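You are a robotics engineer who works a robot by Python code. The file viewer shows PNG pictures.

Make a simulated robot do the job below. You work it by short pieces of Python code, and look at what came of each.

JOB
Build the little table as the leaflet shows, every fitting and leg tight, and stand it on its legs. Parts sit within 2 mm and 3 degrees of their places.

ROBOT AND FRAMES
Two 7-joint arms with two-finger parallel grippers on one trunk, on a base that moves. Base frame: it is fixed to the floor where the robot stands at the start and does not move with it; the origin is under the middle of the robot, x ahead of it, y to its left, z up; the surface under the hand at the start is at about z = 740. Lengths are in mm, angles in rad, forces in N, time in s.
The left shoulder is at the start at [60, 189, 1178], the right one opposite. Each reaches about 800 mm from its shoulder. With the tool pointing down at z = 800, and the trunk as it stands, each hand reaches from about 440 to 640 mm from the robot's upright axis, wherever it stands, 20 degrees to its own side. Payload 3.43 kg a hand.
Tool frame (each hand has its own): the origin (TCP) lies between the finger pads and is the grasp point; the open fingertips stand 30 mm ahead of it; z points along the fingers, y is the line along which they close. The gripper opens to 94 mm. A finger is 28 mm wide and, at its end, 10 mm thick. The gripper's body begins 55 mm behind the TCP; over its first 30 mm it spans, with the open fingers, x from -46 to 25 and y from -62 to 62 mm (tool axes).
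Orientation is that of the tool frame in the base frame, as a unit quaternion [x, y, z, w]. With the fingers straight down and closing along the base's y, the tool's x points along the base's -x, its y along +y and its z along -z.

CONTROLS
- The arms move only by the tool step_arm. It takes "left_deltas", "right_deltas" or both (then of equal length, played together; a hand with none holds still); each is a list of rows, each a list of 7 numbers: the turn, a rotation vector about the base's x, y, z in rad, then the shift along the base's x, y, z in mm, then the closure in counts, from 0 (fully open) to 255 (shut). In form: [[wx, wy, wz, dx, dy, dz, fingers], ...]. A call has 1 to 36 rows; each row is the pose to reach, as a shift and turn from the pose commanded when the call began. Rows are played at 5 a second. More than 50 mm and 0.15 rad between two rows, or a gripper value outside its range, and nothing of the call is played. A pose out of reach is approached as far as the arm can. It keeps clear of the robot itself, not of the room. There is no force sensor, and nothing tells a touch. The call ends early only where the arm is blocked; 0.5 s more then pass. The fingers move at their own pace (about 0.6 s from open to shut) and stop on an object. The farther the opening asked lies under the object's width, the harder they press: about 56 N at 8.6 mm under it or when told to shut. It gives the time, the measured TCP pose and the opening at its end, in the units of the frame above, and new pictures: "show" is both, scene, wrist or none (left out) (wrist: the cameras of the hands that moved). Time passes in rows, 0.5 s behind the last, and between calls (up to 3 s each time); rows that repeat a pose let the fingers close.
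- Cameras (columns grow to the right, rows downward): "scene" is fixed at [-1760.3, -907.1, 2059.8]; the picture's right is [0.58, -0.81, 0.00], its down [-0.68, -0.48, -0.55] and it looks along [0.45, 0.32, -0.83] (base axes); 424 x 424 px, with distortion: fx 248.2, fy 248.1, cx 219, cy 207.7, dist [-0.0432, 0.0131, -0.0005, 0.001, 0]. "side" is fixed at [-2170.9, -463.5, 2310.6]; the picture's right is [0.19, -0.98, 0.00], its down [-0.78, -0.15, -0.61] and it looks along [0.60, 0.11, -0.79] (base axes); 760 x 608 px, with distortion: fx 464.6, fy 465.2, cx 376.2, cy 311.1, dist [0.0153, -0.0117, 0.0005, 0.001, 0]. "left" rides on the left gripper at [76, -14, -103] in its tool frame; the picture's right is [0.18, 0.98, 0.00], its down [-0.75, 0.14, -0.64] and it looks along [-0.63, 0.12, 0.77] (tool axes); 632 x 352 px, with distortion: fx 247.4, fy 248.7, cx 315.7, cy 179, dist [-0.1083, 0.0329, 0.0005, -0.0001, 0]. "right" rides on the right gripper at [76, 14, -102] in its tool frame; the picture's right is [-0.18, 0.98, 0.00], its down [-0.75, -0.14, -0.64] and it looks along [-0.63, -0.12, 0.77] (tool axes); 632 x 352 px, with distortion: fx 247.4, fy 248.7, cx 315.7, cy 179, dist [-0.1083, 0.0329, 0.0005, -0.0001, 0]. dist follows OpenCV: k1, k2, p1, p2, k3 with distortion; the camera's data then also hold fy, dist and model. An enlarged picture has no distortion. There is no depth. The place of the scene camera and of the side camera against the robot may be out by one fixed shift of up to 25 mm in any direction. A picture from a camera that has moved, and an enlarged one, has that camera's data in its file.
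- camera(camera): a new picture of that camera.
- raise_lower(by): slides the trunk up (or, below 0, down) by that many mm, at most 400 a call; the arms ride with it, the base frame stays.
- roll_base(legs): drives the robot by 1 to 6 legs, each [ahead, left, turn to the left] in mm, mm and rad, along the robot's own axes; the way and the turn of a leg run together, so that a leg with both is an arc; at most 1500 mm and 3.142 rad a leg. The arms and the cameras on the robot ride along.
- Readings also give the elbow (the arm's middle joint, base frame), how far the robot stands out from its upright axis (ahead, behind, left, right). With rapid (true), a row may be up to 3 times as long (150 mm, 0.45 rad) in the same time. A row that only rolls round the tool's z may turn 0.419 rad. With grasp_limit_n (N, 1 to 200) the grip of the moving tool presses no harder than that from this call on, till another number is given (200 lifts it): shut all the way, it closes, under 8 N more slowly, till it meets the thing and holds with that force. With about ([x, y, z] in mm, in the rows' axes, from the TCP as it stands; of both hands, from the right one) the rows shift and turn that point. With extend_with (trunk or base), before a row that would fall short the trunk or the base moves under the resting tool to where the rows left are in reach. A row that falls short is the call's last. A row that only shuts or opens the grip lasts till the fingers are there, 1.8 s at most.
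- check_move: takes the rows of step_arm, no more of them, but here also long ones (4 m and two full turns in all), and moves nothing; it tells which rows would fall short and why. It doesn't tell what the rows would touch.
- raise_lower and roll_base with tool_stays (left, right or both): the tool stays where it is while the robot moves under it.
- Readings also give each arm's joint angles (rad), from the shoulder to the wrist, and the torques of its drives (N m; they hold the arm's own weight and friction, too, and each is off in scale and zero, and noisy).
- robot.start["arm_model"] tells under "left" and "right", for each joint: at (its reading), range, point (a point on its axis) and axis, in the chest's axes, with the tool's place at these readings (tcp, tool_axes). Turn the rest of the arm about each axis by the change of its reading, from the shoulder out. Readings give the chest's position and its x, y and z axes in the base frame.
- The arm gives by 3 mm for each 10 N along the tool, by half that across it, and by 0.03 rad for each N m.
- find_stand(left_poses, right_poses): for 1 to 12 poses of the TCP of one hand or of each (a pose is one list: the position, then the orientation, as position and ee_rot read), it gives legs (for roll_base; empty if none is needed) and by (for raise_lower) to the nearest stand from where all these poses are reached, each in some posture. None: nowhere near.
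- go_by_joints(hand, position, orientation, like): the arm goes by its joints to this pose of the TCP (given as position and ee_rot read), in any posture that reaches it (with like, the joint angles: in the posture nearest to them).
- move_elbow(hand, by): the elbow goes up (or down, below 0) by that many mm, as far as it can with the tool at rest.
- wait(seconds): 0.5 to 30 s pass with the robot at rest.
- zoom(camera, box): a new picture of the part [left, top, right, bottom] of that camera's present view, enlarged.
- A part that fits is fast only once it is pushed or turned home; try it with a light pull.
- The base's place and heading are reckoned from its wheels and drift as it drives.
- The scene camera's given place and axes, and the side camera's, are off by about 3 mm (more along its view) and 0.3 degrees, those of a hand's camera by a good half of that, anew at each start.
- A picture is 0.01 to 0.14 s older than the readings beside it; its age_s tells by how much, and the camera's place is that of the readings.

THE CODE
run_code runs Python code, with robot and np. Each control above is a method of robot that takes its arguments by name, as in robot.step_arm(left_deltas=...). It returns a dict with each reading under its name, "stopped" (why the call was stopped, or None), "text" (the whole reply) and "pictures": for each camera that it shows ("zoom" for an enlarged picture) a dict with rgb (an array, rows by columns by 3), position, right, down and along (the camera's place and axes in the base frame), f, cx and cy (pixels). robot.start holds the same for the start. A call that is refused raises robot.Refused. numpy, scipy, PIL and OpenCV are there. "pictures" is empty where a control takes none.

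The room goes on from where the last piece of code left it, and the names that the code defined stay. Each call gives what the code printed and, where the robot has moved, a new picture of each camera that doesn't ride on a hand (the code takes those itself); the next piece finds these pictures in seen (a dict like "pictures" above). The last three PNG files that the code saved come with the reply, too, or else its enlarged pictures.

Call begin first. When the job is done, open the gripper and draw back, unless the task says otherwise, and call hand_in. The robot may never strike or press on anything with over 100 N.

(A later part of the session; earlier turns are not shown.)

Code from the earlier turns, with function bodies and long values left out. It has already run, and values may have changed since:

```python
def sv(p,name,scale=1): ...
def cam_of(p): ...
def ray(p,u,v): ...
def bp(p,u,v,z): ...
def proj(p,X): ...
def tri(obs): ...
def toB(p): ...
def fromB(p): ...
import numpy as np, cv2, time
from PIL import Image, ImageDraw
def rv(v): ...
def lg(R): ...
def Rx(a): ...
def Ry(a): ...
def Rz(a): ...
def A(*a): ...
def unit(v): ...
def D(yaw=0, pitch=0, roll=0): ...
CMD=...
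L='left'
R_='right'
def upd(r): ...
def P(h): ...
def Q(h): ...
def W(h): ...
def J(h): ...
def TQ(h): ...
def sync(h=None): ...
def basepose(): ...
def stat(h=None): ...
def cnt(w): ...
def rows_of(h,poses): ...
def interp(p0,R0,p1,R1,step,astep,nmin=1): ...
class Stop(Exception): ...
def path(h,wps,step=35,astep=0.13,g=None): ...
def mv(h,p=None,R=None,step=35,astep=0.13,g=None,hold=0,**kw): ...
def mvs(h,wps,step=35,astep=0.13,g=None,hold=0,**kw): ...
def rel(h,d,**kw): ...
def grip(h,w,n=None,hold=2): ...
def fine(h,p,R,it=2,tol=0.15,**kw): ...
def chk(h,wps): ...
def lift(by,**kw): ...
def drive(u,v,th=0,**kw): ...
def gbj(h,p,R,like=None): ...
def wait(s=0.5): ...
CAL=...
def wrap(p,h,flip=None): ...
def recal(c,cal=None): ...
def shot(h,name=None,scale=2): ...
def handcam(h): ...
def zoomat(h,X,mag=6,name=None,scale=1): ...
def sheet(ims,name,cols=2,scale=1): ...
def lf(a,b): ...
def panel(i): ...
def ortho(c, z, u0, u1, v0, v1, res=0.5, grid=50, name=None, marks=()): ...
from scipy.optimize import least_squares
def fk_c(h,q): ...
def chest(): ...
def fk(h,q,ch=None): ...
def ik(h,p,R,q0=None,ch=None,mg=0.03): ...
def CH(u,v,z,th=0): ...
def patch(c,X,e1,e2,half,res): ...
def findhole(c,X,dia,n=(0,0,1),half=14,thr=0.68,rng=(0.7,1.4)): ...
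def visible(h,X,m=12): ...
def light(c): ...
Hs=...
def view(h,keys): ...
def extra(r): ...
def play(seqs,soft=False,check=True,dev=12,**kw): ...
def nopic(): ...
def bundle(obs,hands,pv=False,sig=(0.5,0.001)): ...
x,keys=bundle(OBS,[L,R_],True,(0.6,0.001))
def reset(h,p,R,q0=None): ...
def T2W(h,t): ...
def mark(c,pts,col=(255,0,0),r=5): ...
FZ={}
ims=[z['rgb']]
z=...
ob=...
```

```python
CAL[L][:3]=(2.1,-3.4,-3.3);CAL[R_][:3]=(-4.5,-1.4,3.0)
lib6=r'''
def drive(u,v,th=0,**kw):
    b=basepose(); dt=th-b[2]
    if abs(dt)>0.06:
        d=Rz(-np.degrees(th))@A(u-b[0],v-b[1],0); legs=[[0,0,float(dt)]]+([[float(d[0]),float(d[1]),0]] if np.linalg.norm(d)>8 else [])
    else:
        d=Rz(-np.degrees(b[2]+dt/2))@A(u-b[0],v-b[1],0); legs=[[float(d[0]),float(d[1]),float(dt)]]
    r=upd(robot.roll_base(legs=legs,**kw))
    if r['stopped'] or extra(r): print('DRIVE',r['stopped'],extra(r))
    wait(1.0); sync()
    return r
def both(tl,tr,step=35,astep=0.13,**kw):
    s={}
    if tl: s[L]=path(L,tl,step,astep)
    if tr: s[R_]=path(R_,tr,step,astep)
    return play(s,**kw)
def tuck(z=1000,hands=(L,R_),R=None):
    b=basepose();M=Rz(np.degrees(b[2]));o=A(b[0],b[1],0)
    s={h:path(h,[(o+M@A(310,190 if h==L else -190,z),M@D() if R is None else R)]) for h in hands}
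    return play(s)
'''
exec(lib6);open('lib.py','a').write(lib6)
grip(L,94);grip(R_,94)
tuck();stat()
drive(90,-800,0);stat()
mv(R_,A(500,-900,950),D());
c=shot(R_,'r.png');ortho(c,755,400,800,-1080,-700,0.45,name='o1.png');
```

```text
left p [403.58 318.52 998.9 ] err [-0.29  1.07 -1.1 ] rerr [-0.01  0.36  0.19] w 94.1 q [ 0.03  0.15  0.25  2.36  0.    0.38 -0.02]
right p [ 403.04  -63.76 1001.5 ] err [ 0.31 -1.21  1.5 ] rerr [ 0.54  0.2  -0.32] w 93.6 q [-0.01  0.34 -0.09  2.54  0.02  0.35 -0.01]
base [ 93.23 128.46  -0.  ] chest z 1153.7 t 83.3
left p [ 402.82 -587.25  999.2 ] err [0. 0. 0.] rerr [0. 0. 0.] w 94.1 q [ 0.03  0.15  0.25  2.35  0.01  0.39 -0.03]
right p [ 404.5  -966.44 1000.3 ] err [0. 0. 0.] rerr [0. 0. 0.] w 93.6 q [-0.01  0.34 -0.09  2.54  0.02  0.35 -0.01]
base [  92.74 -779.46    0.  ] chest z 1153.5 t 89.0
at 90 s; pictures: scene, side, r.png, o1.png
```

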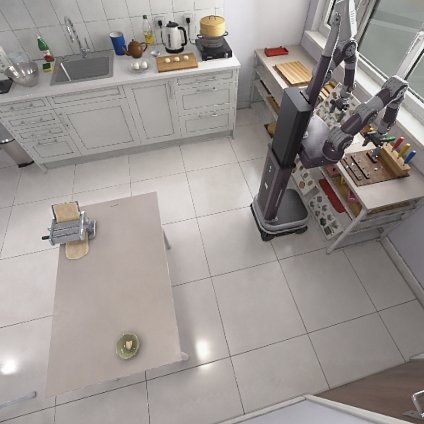

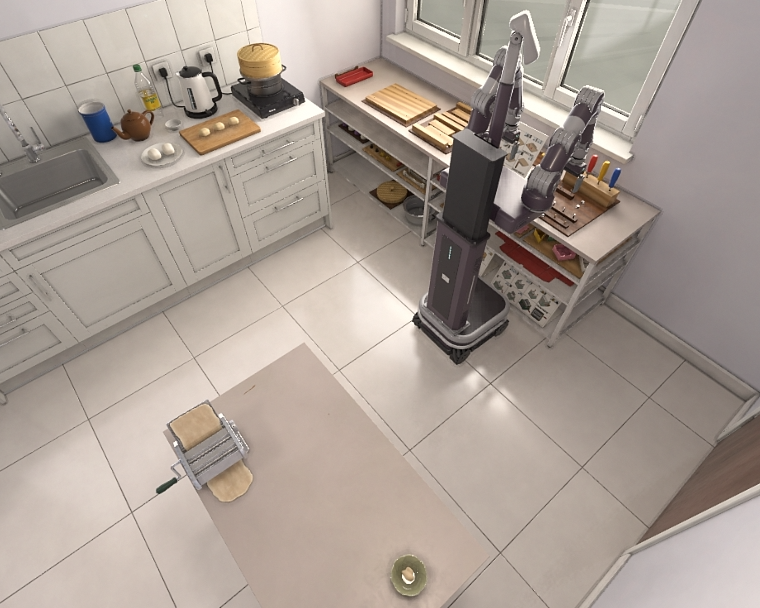

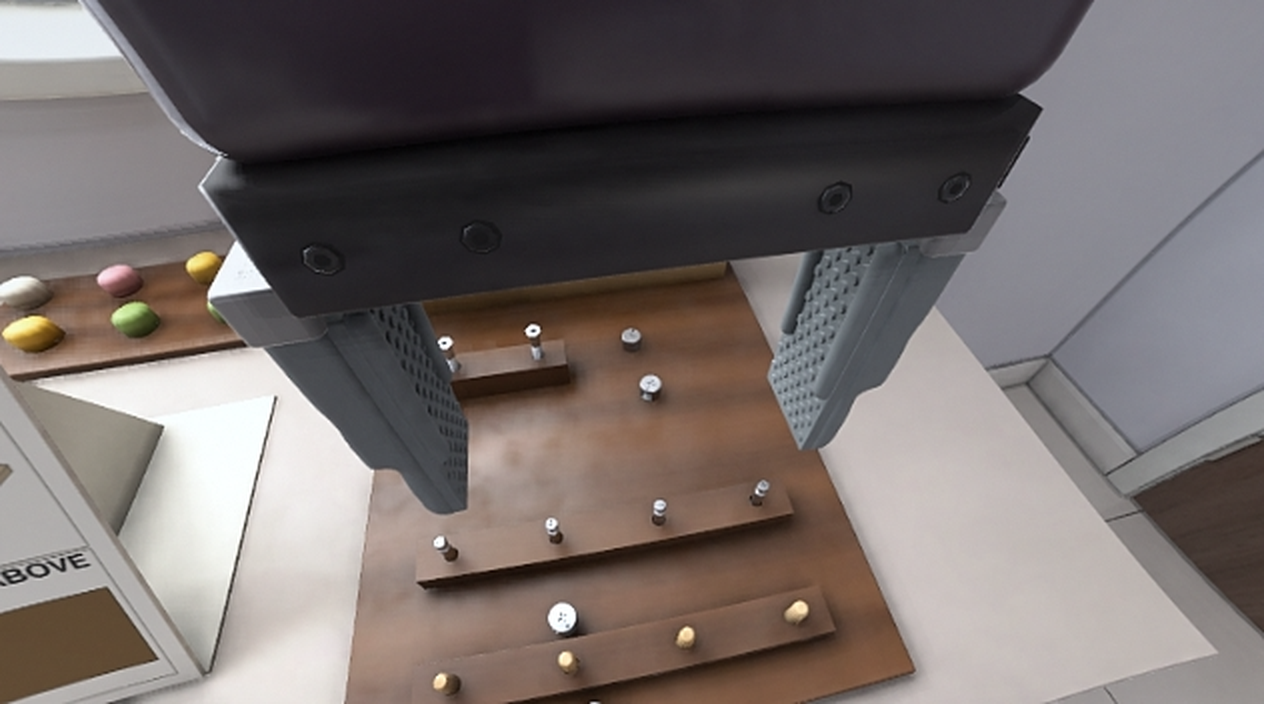

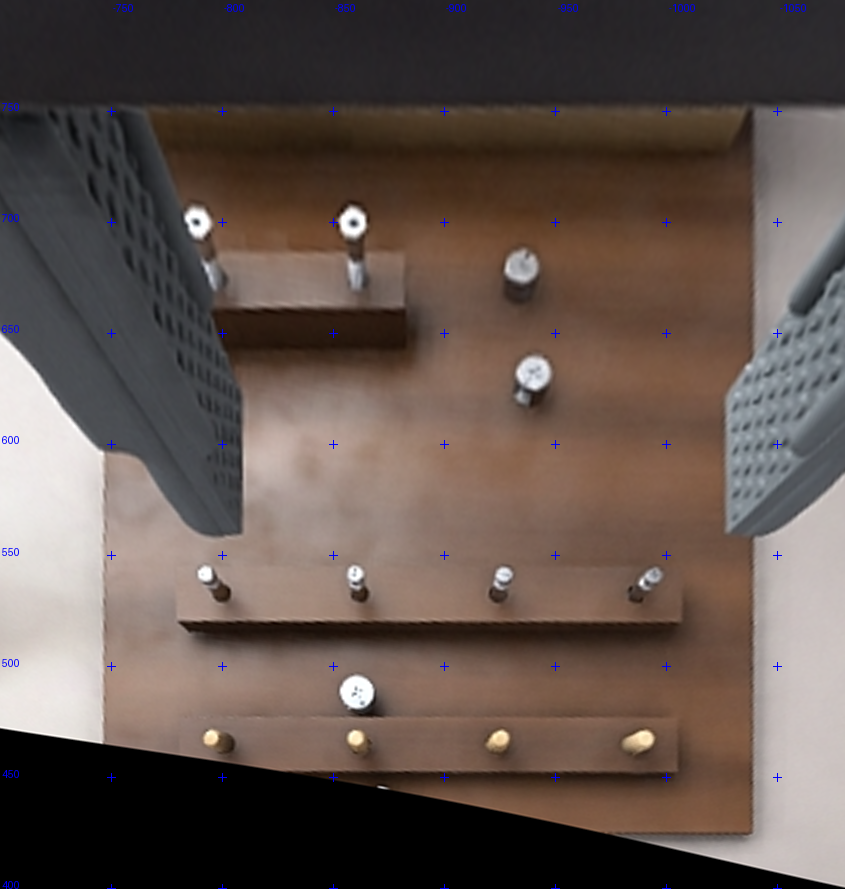

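```python
mv(R_,A(470,-890,860),D());
za=[zoomat(R_,X,5) for X in [(467,-860,765),(533,-861,770),(440,-865,755)]]
mv(R_,A(430,-930,830),D(0,35));
zb=[zoomat(R_,X,5) for X in [(467,-860,765),(533,-861,770)]]
c=shot(R_);
mv(R_,A(600,-900,930),D(0,25));
zc=[zoomat(R_,X,4) for X in [(660,-850,780)]]
sheet(za+zb+zc,'z1.png',2,1.3)
mv(R_,A(560,-900,960),D(0,60));stat(R_)
cd=shot(R_,'r.png')
```

```text
right p [ 558.63 -901.29  959.8 ] err [-1.37 -1.29 -0.2 ] rerr [ 0.19  0.16 -0.07] w 93.6 q [-0.29  0.67  0.32  2.33  0.27 -1.21  0.06]
at 96 s; pictures: scene, side, z1.png, r.png
```

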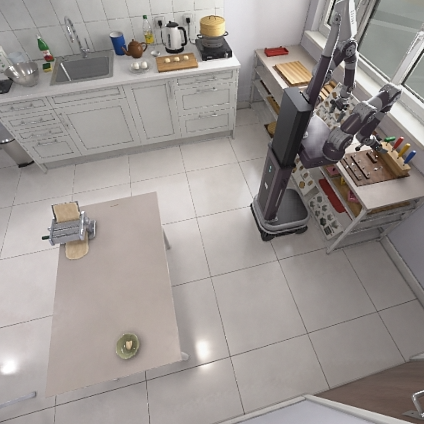

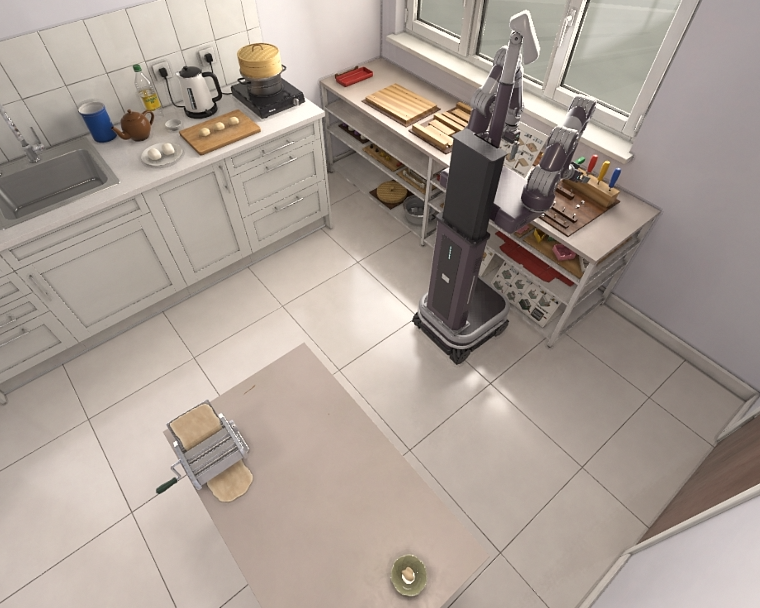

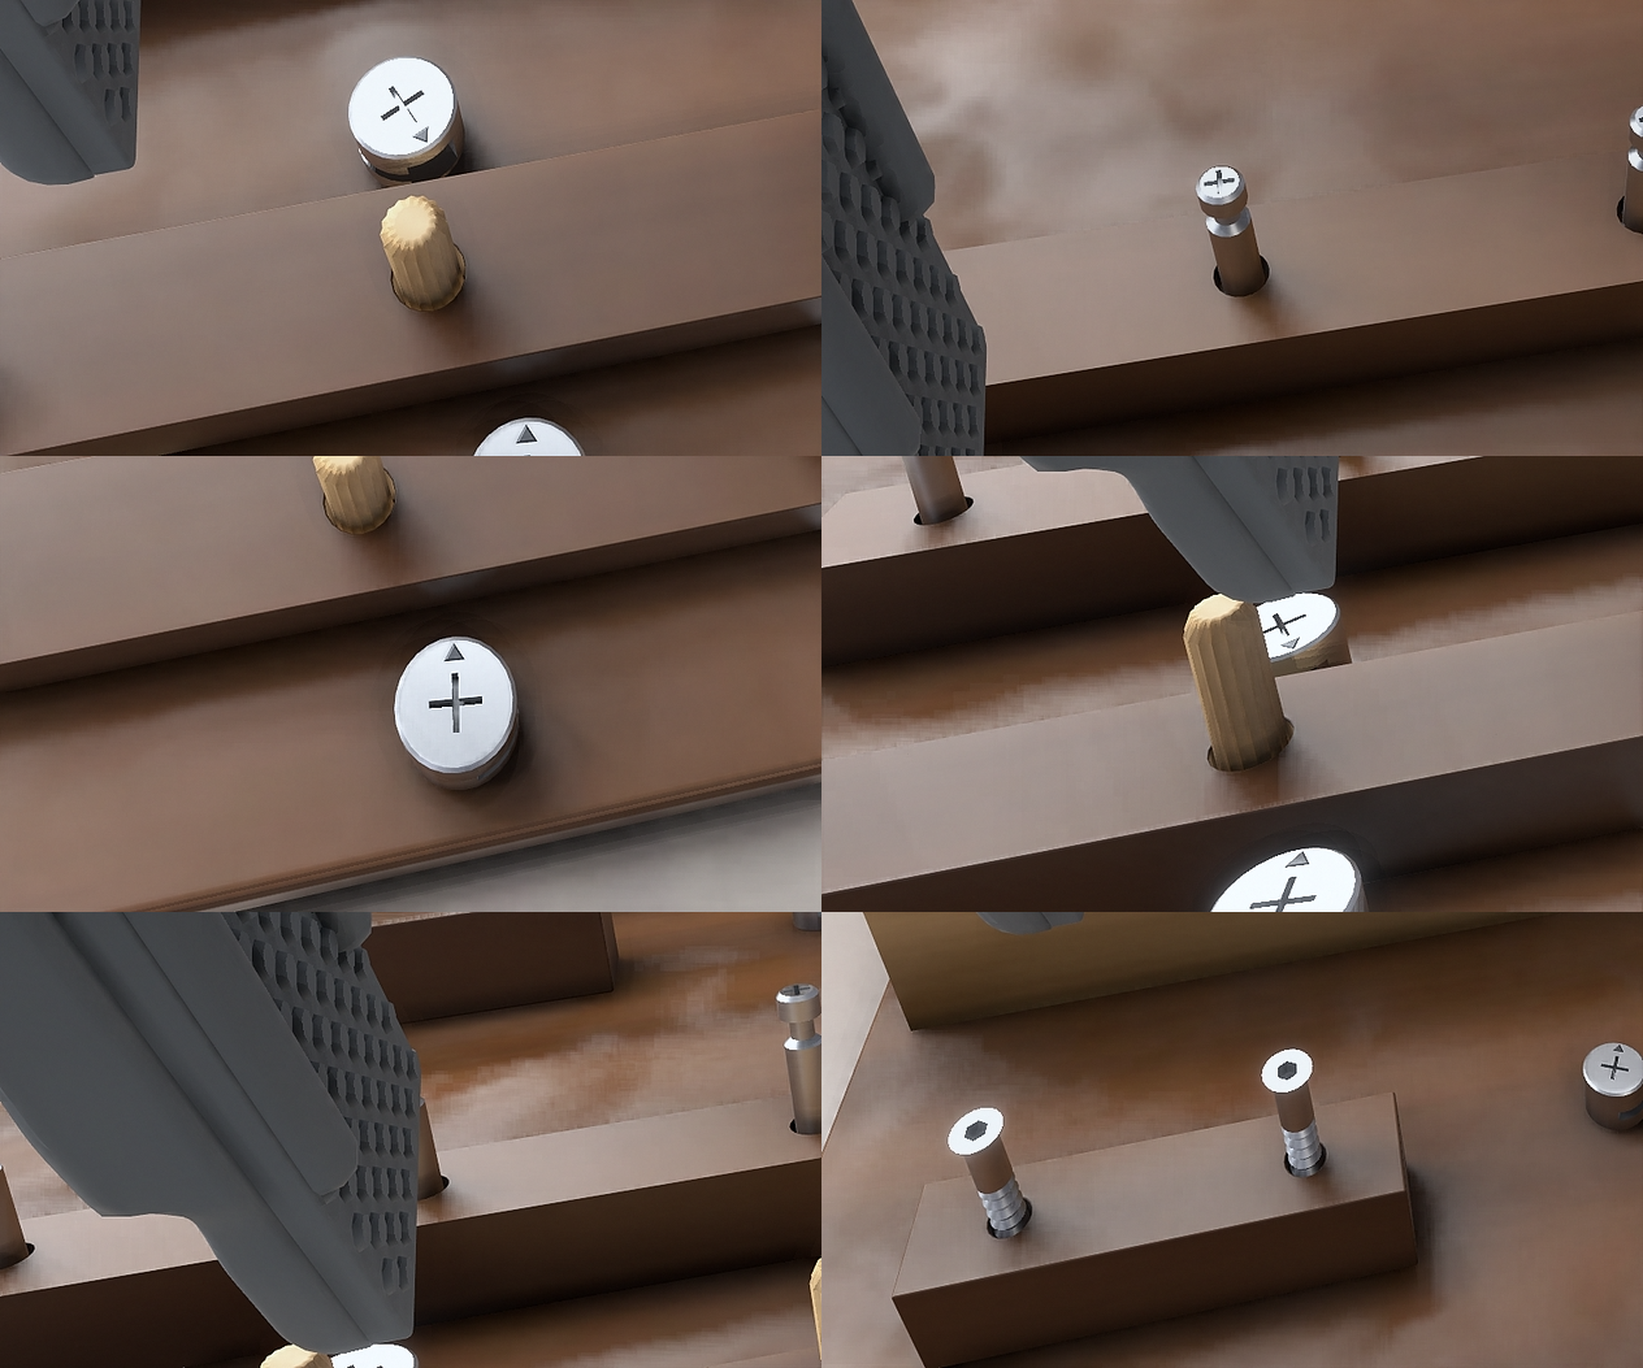

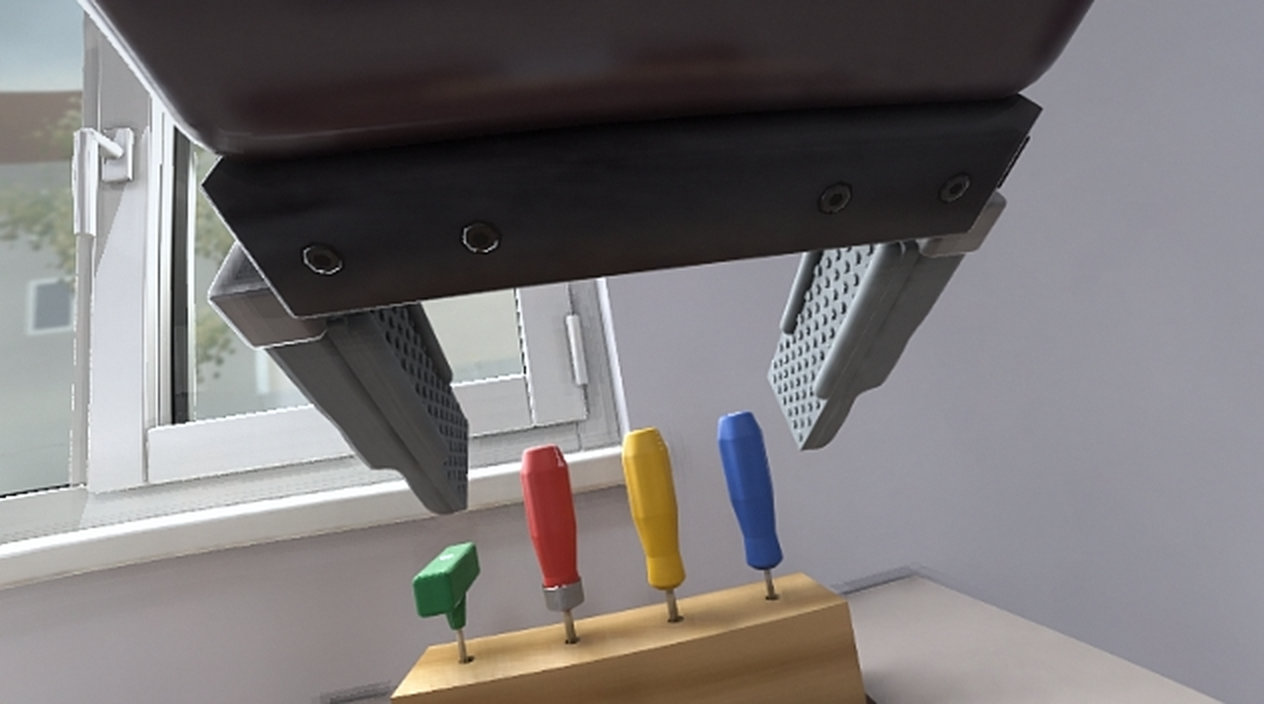

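```python
def S(c,x,y,ox=0,oy=0,s=1.3): return (c,(x-ox+.5)/s-.5,(y-oy+.5)/s-.5)
print('dowel top',tri([S(za[0],410,218),S(zb[0],1219,607,821.6,456.3)]))
print('dowel hole',tri([S(za[0],428,277),S(zb[0],1251,744,821.6,456.3)]))
print('cam top',tri([S(za[0],404,104),S(zb[0],1284,624,821.6,456.3)]))
print('cam2 top',tri([S(za[2],455,703,0,456.3),S(zb[0],1289,904,821.6,456.3)]))
print('bolt hole',tri([S(za[1],1241,274,821.6),S(zb[0],943,511,821.6,456.3)]))
z1=zoomat(R_,A(790,-870,890),2.2)
mv(R_,A(600,-980,1050),D(0,30));
z2=zoomat(R_,A(790,-890,890),2.2);ce=shot(R_)
sheet([z1,z2],'z1.png',1,2)
```

```text
dowel top (array([ 466.22, -862.23,  778.11]), [0.19, 0.19])
dowel hole (array([ 465.04, -862.33,  760.6 ]), [0.25, 0.25])
cam top (array([ 488.34, -861.3 ,  760.8 ]), [0.23, 0.23])
cam2 top (array([ 439.49, -871.53,  760.02]), [0.4, 0.4])
bolt hole (array([ 489.51, -848.58,  797.68]), [22.47, 22.47])
at 99 s; pictures: scene, side, z1.png
```

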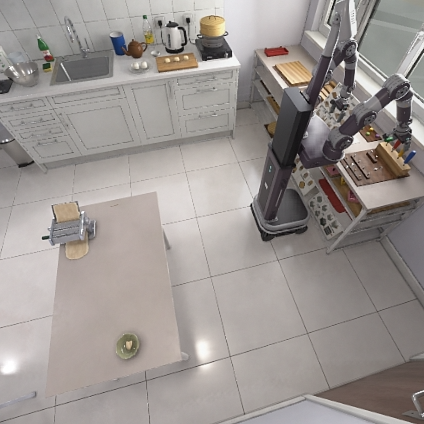

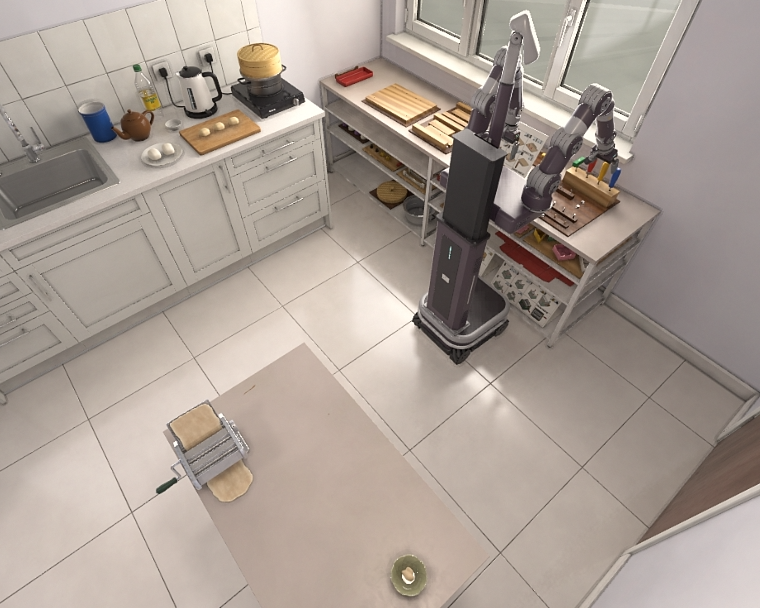

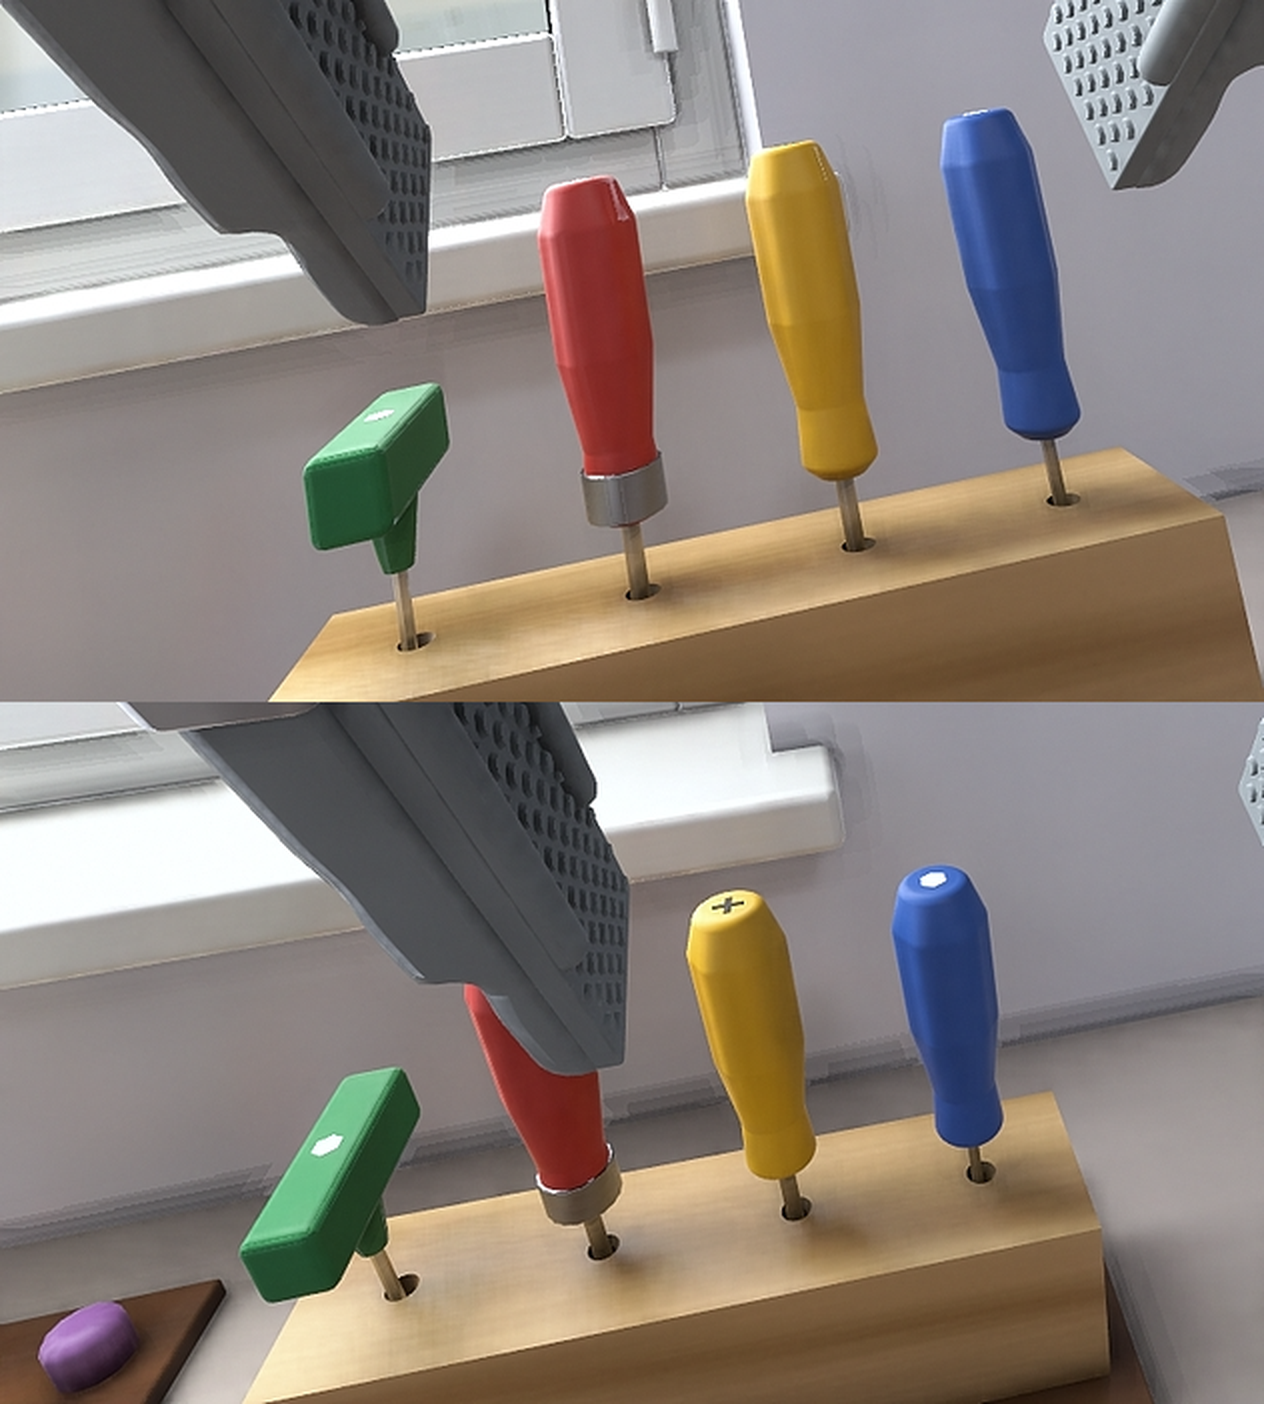

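```python
for n,a,b in [('g hole',(416,641),(401,1287)),('r hole',(643,591),(603,1246)),('y hole',(858,544),(795,1208)),('b hole',(1063,499),(981,1172)),('g top',(379,413),(327,1145)),('y top',(786,143),(728,905)),('b top',(976,113),(933,879)),('corner',(1224,516),(1101,1227)),('cornerb',(1122,448),(1053,1091))]:
    print(n,tri([S(z1,*a,0,0,2),S(z2,*b,0,702,2)]))
print('r top',bp(*S(z1,576,179,0,0,2),930))
for z in (940,):
    pass
def onu(c,x,y,u):
    o,r=ray(c,x,y);return o+r*(u-o[0])/r[0]
for n,a in dict(rtop=(576,179),rsh_l=(540,240),rsh_r=(638,228),rlow_l=(560,368),rlow_r=(654,355),collar_t=(622,462),collar_b=(626,515),ytop=(786,143)).items():
    print(n,onu(*S(z1,*a,0,0,2),790))
print('bolt hole',bp(*S(za[1],1241,274,821.6),762),'bolt top',[bp(*S(za[1],1219,182,821.6),z) for z in (780,785,790)])
```

```text
g hole (array([ 773.57, -792.59,  818.4 ]), [0.74, 0.74])
r hole (array([ 773.49, -860.43,  818.58]), [0.75, 0.75])
y hole (array([ 772.76, -928.01,  818.94]), [0.83, 0.83])
b hole (array([ 772.  , -995.89,  819.18]), [0.57, 0.57])
g top (array([ 769.54, -789.69,  884.91]), [0.45, 0.45])
y top (array([ 772.03, -926.09,  944.84]), [0.77, 0.77])
b top (array([ 768.3 , -990.91,  944.23]), [0.68, 0.68])
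corner (array([  738.25, -1031.45,   818.36]), [0.71, 0.71])
cornerb (array([  807.21, -1032.16,   818.26]), [0.81, 0.81])
r top [2415.93 -705.22  930.  ]
rtop [ 790.   -855.58  944.03]
rsh_l [ 790.   -841.16  926.01]
rsh_r [ 790.   -874.03  924.37]
rlow_l [ 790.   -842.52  884.14]
rlow_r [ 790.   -873.5   882.63]
collar_t [ 790.   -858.5   851.53]
collar_b [ 790.   -857.56  835.35]
ytop [ 790.   -928.85  944.36]
bolt hole [ 531.69 -862.17  762.  ] bolt top [array([ 535.17, -861.78,  780.  ]), array([ 531.3 , -862.23,  785.  ]), array([ 527.42, -862.68,  790.  ])]
at 99 s; pictures: none, as the robot has not moved
```

```python
lib7=r'''
def circ(X,n,r,k=40):
    n=unit(n);e1=unit(np.cross(n,[1,0,0]) if abs(n[0])<0.7 else np.cross(n,[0,0,1]));e2=np.cross(n,e1)
    return np.array([A(X)+r*(np.cos(t)*e1+np.sin(t)*e2) for t in np.linspace(0,2*np.pi,k)])
def draw(c,curves=(),pts=(),scale=1,cols=((255,0,0),(0,200,0),(0,80,255),(255,0,255)),ticks=False):
    I=Image.fromarray(c['rgb'])
    if scale!=1: I=I.resize((int(round(I.width*scale)),int(round(I.height*scale))),Image.LANCZOS)
    d=ImageDraw.Draw(I)
    for i,cv in enumerate(curves):
        p=(proj(c,cv)+.5)*scale-.5; d.line([tuple(x) for x in p],fill=cols[i%len(cols)])
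    for i,X in enumerate(pts):
        u,v=(proj(c,X)+.5)*scale-.5;r=5;col=cols[i%len(cols)];d.line([u-r,v,u+r,v],fill=col);d.line([u,v-r,u,v+r],fill=col)
    return np.array(I)
def crop(c,X,half):
    u,v=proj(c,X);Hh,Ww=c['rgb'].shape[:2];hx,hy=(half,half) if np.isscalar(half) else half
    l=int(np.clip(u-hx,0,max(0,Ww-2*hx)));t=int(np.clip(v-hy,0,max(0,Hh-2*hy)))
    o=dict(c);o['rgb']=c['rgb'][t:t+2*hy,l:l+2*hx].copy();o['cx']=c['cx']-l;o['cy']=c['cy']-t;return o
def S(c,x,y,ox=0,oy=0,s=1.0): return (c,(x-ox+.5)/s-.5,(y-oy+.5)/s-.5)
def W2T(c,X): return c['tR'].T@(A(X)-c['tp'])
def cT(c,t): return c['tp']+c['tR']@A(t)
def onplane(c,x,y,X,n):
    o,r=ray(c,x,y);n=A(n);return o+r*((A(X)-o)@n)/(r@n)
def revpts(X,ax,prof,k=32): return np.concatenate([circ(A(X)+A(ax)*s,ax,r,k) for s,r in prof])
def hull(c,pts):
    return cv2.convexHull(proj(c,pts).astype(np.float32))[:,0]
def drawhull(im,c,pts,scale=1,col=(255,0,0)):
    I=Image.fromarray(im);d=ImageDraw.Draw(I);p=(hull(c,pts)+.5)*scale-.5;d.line([tuple(x) for x in p]+[tuple(p[0])],fill=col);return np.array(I)
'''
exec(lib7);open('lib.py','a').write(lib7)
mv(R_,A(480,-980,960),D(0,0),g=cnt(30)); lift(-50)
DW=[A(465.5,-799.5,778),A(465.5,-862.3,778),A(465.5,-925,778),A(465.5,-988,778)]
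mv(R_,DW[3]+A(0,0,50),D(),hold=1)
mvs(L,[(A(420,-780,920),D()),(DW[0]+A(0,0,50),D())],g=cnt(30),hold=1);stat()
zr=zoomat(R_,DW[3]-A(0,0,5),6);zl=zoomat(L,DW[0]-A(0,0,5),6)
DP=[(0,2.8),(-1.3,4),(-17.4,4)]
sheet([drawhull(draw(z,scale=1.5),z,revpts(X,(0,0,1),DP),1.5) for z,X in((zl,DW[0]),(zr,DW[3]))],'z1.png',1)
```

```text
left p [ 463.48 -799.12  830.3 ] err [-2.02  0.38  2.3 ] rerr [ 0.18  0.19 -0.09] w 29.6 q [-0.59  0.7   0.3   1.81 -0.01  0.32  0.59]
right p [ 465.45 -990.18  827.  ] err [-0.05 -2.18 -1.  ] rerr [ 0.04 -0.11 -0.13] w 30.4 q [ 0.07  0.72  0.16  2.15 -0.01  0.1  -0.05]
base [  92.74 -779.46    0.  ] chest z 1106.5 t 104.9
at 105 s; pictures: scene, side, z1.png
```

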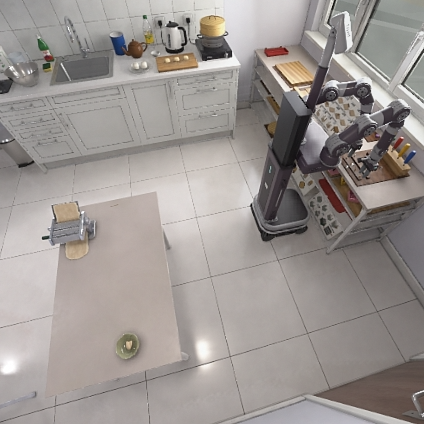

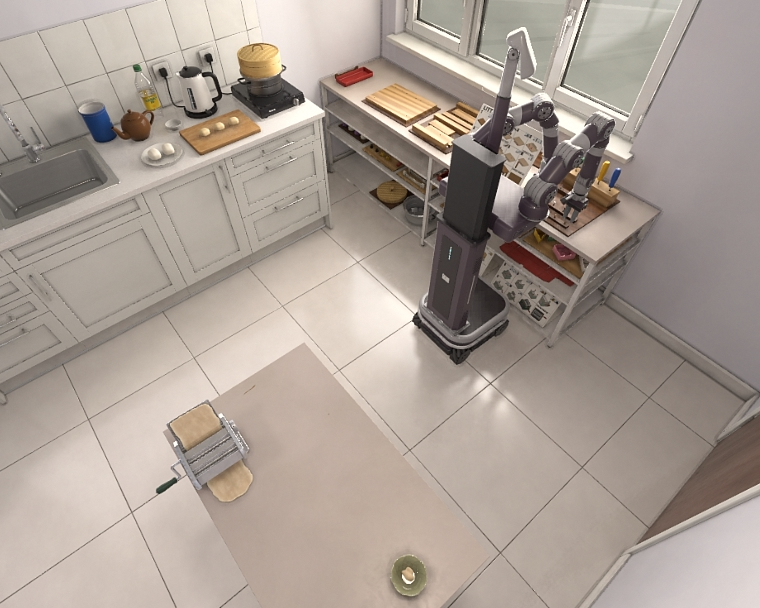

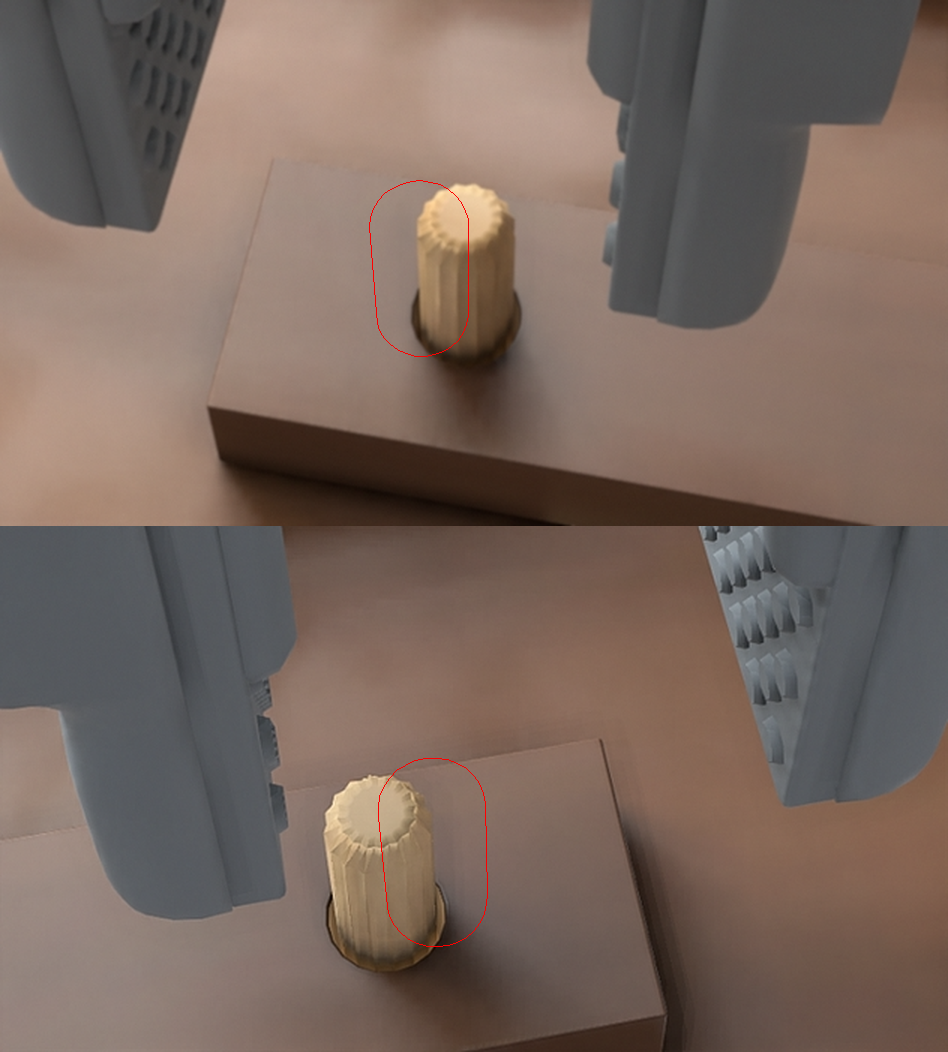

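```python
Xl=bp(*S(zl,466,216,0,0,1.5),778);Xr=bp(*S(zr,378,813,0,526,1.5),778)
print(Xl,bp(*S(zl,466,319,0,0,1.5),760.6),Xr,bp(*S(zr,386,917,0,526,1.5),760.6))
lib8=r'''
def fine(h,p,R,it=2,tol=0.6,**kw):
    # go to p,R by the readings; the offset between aim and reading is kept
    p=A(p); mv(h,p,R,hold=1,**kw)
    for i in range(it):
        e=p-P(h); w=lg(R@Q(h).T)
        if np.linalg.norm(e)<tol and np.linalg.norm(w)<0.003: break
        if np.linalg.norm(e)>7: print('fine: big error',e); break
        mv(h,CMD[h][0]+e*(1 if i==0 else .6),rv(w)@CMD[h][1],hold=1)
def rebase(h):
    # take the present reading as the aim (free air only)
    sync(h)
'''
exec(lib8);open('lib.py','a').write(lib8)
GP={}
for h,X in ((L,Xl),(R_,Xr)):
    fine(h,X+A(0,0,36),D());rebase(h)
    rel(h,(0,0,-17),step=10,hold=1);print(h,P(h)-X)
    z=zoomat(h,X-A(0,0,8),6);GP[h]=z
    print(grip(h,0,hold=5))
zs=[GP[L],GP[R_]]
play({h:path(h,[(CMD[h][0]+A(0,0,20),None,7),(CMD[h][0]+A(0,0,60),None)]) for h in (L,R_)});wait();stat()
zs+=[zoomat(h,T2W(h,(0,0,38)),6) for h in (L,R_)]
sheet([drawhull(draw(z,scale=1.3),z,revpts(X,(0,0,1),DP),1.3) for z,X in zip(zs[:2],(Xl,Xr))]+[drawhull(draw(z,scale=1.3),z,revpts(cT(z,(0,0,49)),z['tR'][:,2],[(0,2.8),(-1.3,4),(-28.7,4),(-30,2.8)]),1.3) for z in zs[2:]],'z1.png',2)
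```

```text
[ 466.34 -803.21  778.  ] [ 465.57 -803.31  760.6 ] [ 465.18 -983.96  778.  ] [ 464.74 -983.77  760.6 ]
left [ 0.24  2.01 16.7 ]
6.1
right [-0.25  0.06 18.9 ]
6.1
left p [ 466.34 -804.3   856.1 ] err [-1.14 -1.9  -0.2 ] rerr [0.18 0.19 0.15] w 6.1 q [-0.59  0.65  0.29  1.82  0.01  0.38  0.58]
right p [ 464.9  -981.56  855.8 ] err [-1.12  2.07 -1.2 ] rerr [0. 0. 0.] w 6.1 q [ 0.04  0.63  0.15  2.19  0.01  0.17 -0.04]
base [  92.74 -779.46    0.  ] chest z 1106.5 t 115.9
at 116 s; pictures: scene, side, z1.png
```

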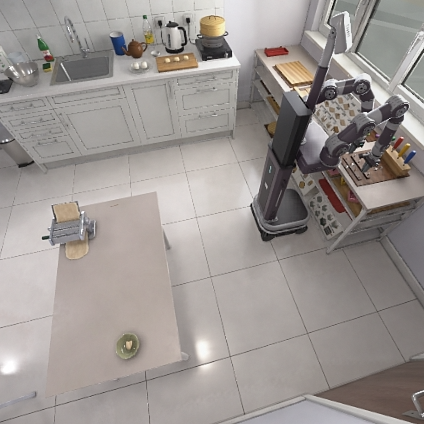

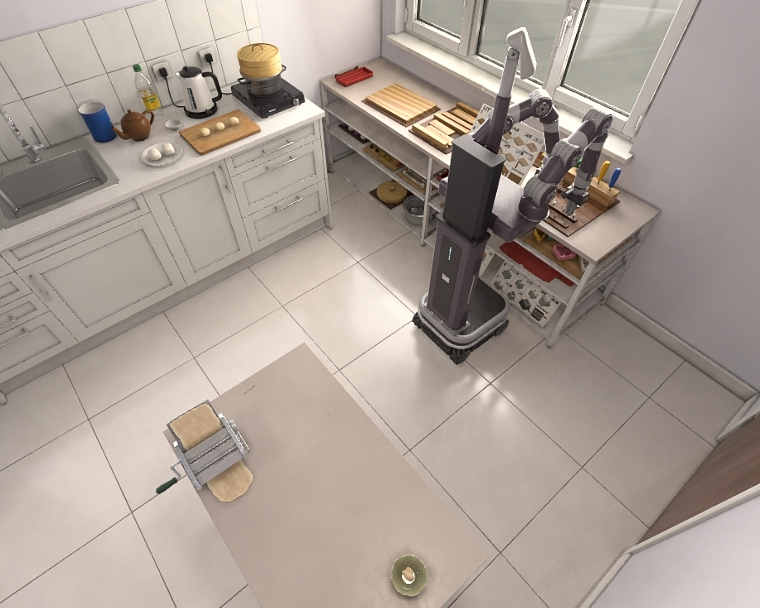

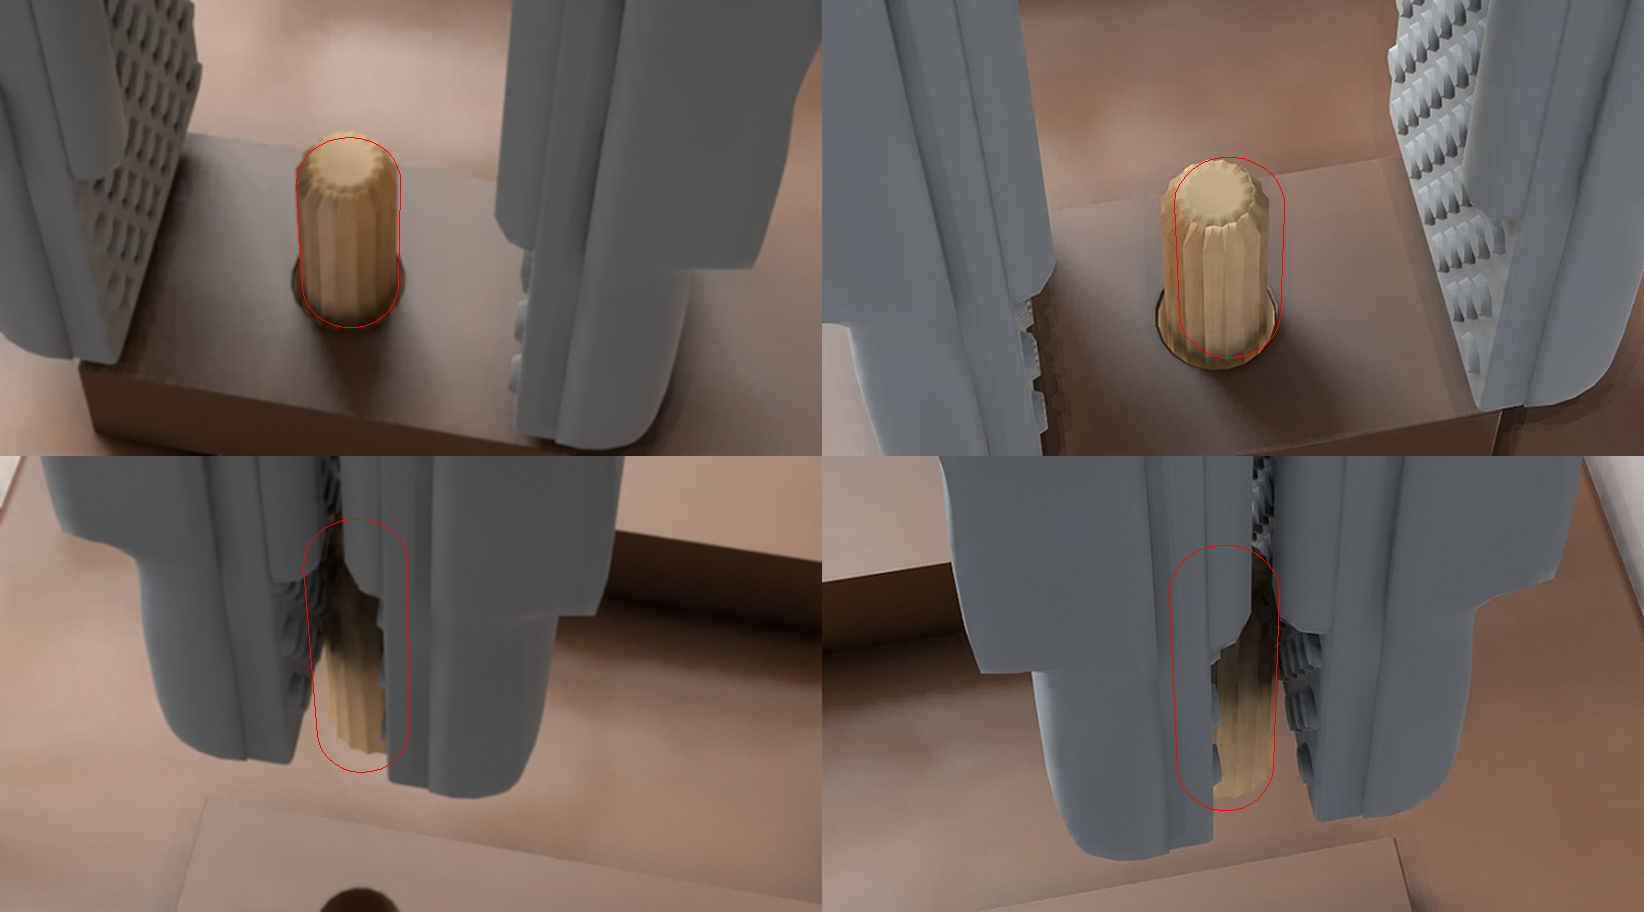

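```python
tuck(950);drive(90,120,0);stat()
mv(L,A(470,380,850),D(),hold=1)
c=shot(L);ortho(c,770.5,420,620,220,520,0.4,name='o1.png',marks=[Hs[k][0] for k in Hs]);
```

```text
left p [401.   308.93 949.9 ] err [0. 0. 0.] rerr [0. 0. 0.] w 6.1 q [ 0.02  0.13  0.25  2.37 -0.    0.4  -0.01]
right p [402.8  -69.63 949.3 ] err [0. 0. 0.] rerr [0. 0. 0.] w 6.1 q [-0.01  0.2   0.15  2.42  0.    0.37  0.01]
base [ 92.4  116.68   0.  ] chest z 1100.6 t 124.3
at 126 s; pictures: scene, side, o1.png
```

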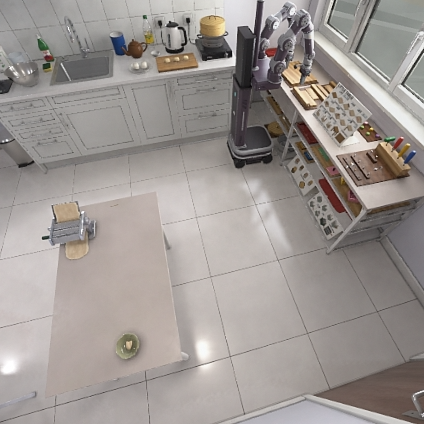

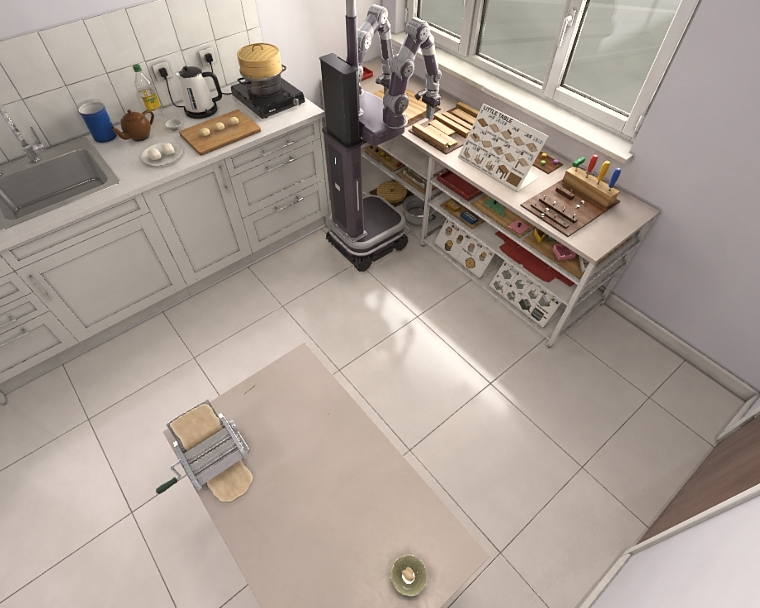

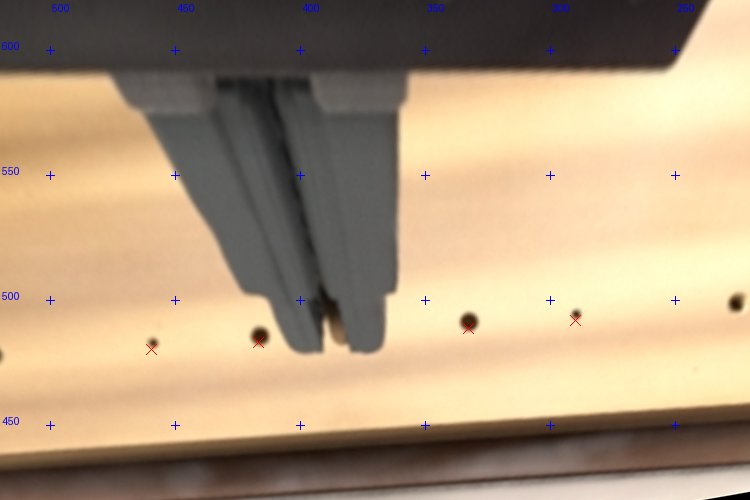

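```python
lib9=r'''
TM={}
for r_,x_ in (('f',-95.),('r',95.)):
    for n_,y_,d_ in (('b1',-85,4.25),('d1',-42,7.8),('d2',42,7.8),('b2',85,4.25)): TM[r_+n_]=(A(x_,y_,0),d_)
def TP(t,T=None):
    T=TOP if T is None else T
    return T[:3]+Rz(T[3])@A(t)
def locate(h,keys,T0=None,half=12,mag=5,fixz=False,quiet=True):
    T0=A(TOP if T0 is None else T0);ob=[]
    for k in keys:
        X=TP(TM[k][0],T0)
        if not visible(h,X): continue
        z=zoomat(h,X,mag);f=findhole(z,X,TM[k][1],half=half)
        if f is not None: ob.append((k,z,proj(z,f[0])))
    if len(ob)<2: print('locate: only',[o[0] for o in ob]); return None
    def f(T): return np.r_[np.concatenate([proj(z,TP(TM[k][0],T))-px for k,z,px in ob]),(T[2]-T0[2])*(100 if fixz else 0.01)]
    s=least_squares(f,T0)
    if not quiet or np.abs(s.fun).max()>2: print('locate',[o[0] for o in ob],s.x,'res',np.abs(s.fun).max().round(2))
    return s.x
def inT(X,T): return Rz(-T[3])@(A(X)-T[:3])
'''
exec(lib9);open('lib.py','a').write(lib9)
TOP=A(583,381,770.5,3.83)
TOP=locate(L,['fb1','fd1','fd2','fb2'],quiet=False)
sync(L);c0=CMD[L][0].copy();p0=P(L);t0=inT(P(L),TOP)
for d in [(0,0,0),(0,.5,0),(0,.5,0),(0,.5,0),(0,-.5,0),(0,-.5,0),(0,-.5,0),(0,-.5,0),(.5,0,0),(.5,0,0),(-.5,0,0),(-.5,0,0),(0,0,-3),(0,0,-3),(0,0,-3),(0,0,3),(0,0,3),(0,0,3)]:
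    rel(L,d,hold=1);T=locate(L,['fd1','fb2'])
    print('cmd',CMD[L][0]-c0,'read',P(L)-p0,'seen',Rz(TOP[3])@(inT(P(L),T)-t0),'rot',np.degrees(lg(Q(L)@CMD[L][1].T)),round(T[3],2))
nopic()
```

```text
locate ['fb1', 'fd1', 'fd2', 'fb2'] [583.81 381.12 770.25   3.91] res 0.19
cmd [0. 0. 0.] read [-0.08 -0.07  0.1 ] seen [ 0.02 -0.03  0.07] rot [0. 0. 0.] 3.89
cmd [0.  0.5 0. ] read [ 0.56 -0.04 -0.4 ] seen [ 0.33  0.75 -1.15] rot [0. 0. 0.] 3.78
cmd [0. 1. 0.] read [ 0.5   0.03 -0.4 ] seen [ 0.24  0.98 -1.05] rot [0. 0. 0.] 3.79
cmd [0.  1.5 0. ] read [-1.41  1.03  0.4 ] seen [-1.33  1.46 -0.32] rot [0. 0. 0.] 3.95
cmd [0. 1. 0.] read [-1.27  1.02  0.4 ] seen [-1.12  1.5  -0.33] rot [-0.04  0.11  0.  ] 3.95
cmd [0.  0.5 0. ] read [-0.77  0.13 -0.1 ] seen [ 0.1   1.01 -0.91] rot [0. 0. 0.] 3.83
cmd [0. 0. 0.] read [ 1.04 -1.21  1.  ] seen [ 1.46 -1.73  0.02] rot [-0.04  0.11  0.  ] 3.92
cmd [ 0.  -0.5  0. ] read [ 1.04 -1.21  1.  ] seen [ 1.51 -1.82 -0.  ] rot [0. 0. 0.] 3.92
cmd [ 0.5 -0.5  0. ] read [ 1.61 -0.34 -1.  ] seen [ 2.01  0.   -2.33] rot [-0.04  0.11  0.  ] 3.91
cmd [ 1.  -0.5  0. ] read [ 2.76 -1.06  1.  ] seen [ 3.4   0.08 -0.81] rot [-0.04  0.11  0.  ] 3.93
cmd [ 0.5 -0.5  0. ] read [ 0.78 -0.91  0.7 ] seen [ 2.69 -0.62 -0.15] rot [0. 0. 0.] 3.94
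cmd [ 0.  -0.5  0. ] read [ 0.79 -0.77 -0.2 ] seen [ 1.46  0.57 -0.28] rot [0. 0. 0.] 3.88
cmd [ 0.  -0.5 -3. ] read [ 0.05 -0.22 -1.9 ] seen [ 0.17 -0.03 -2.89] rot [-0.13 -0.29  0.15] 3.94
cmd [ 0.  -0.5 -6. ] read [-0.38 -2.17 -5.  ] seen [-0.26 -1.42 -5.61] rot [-0.13 -0.29  0.15] 4.0
cmd [ 0.  -0.5 -9. ] read [ 0.67 -1.4  -7.3 ] seen [ 0.49 -0.26 -8.67] rot [-0.13 -0.29  0.15] 3.9
cmd [ 0.  -0.5 -6. ] read [ 0.72 -1.76 -3.7 ] seen [ 0.89 -1.61 -4.32] rot [-0.13 -0.29  0.15] 3.92
cmd [ 0.  -0.5 -3. ] read [-0.79 -1.07 -3.1 ] seen [-0.19 -0.56 -3.72] rot [-0.13 -0.29  0.15] 3.91
cmd [ 0.  -0.5  0. ] read [ 0.12 -1.21  0.  ] seen [ 0.68 -0.31 -2.05] rot [-0.13 -0.29  0.15] 3.97
at 136 s; pictures: scene, side
```

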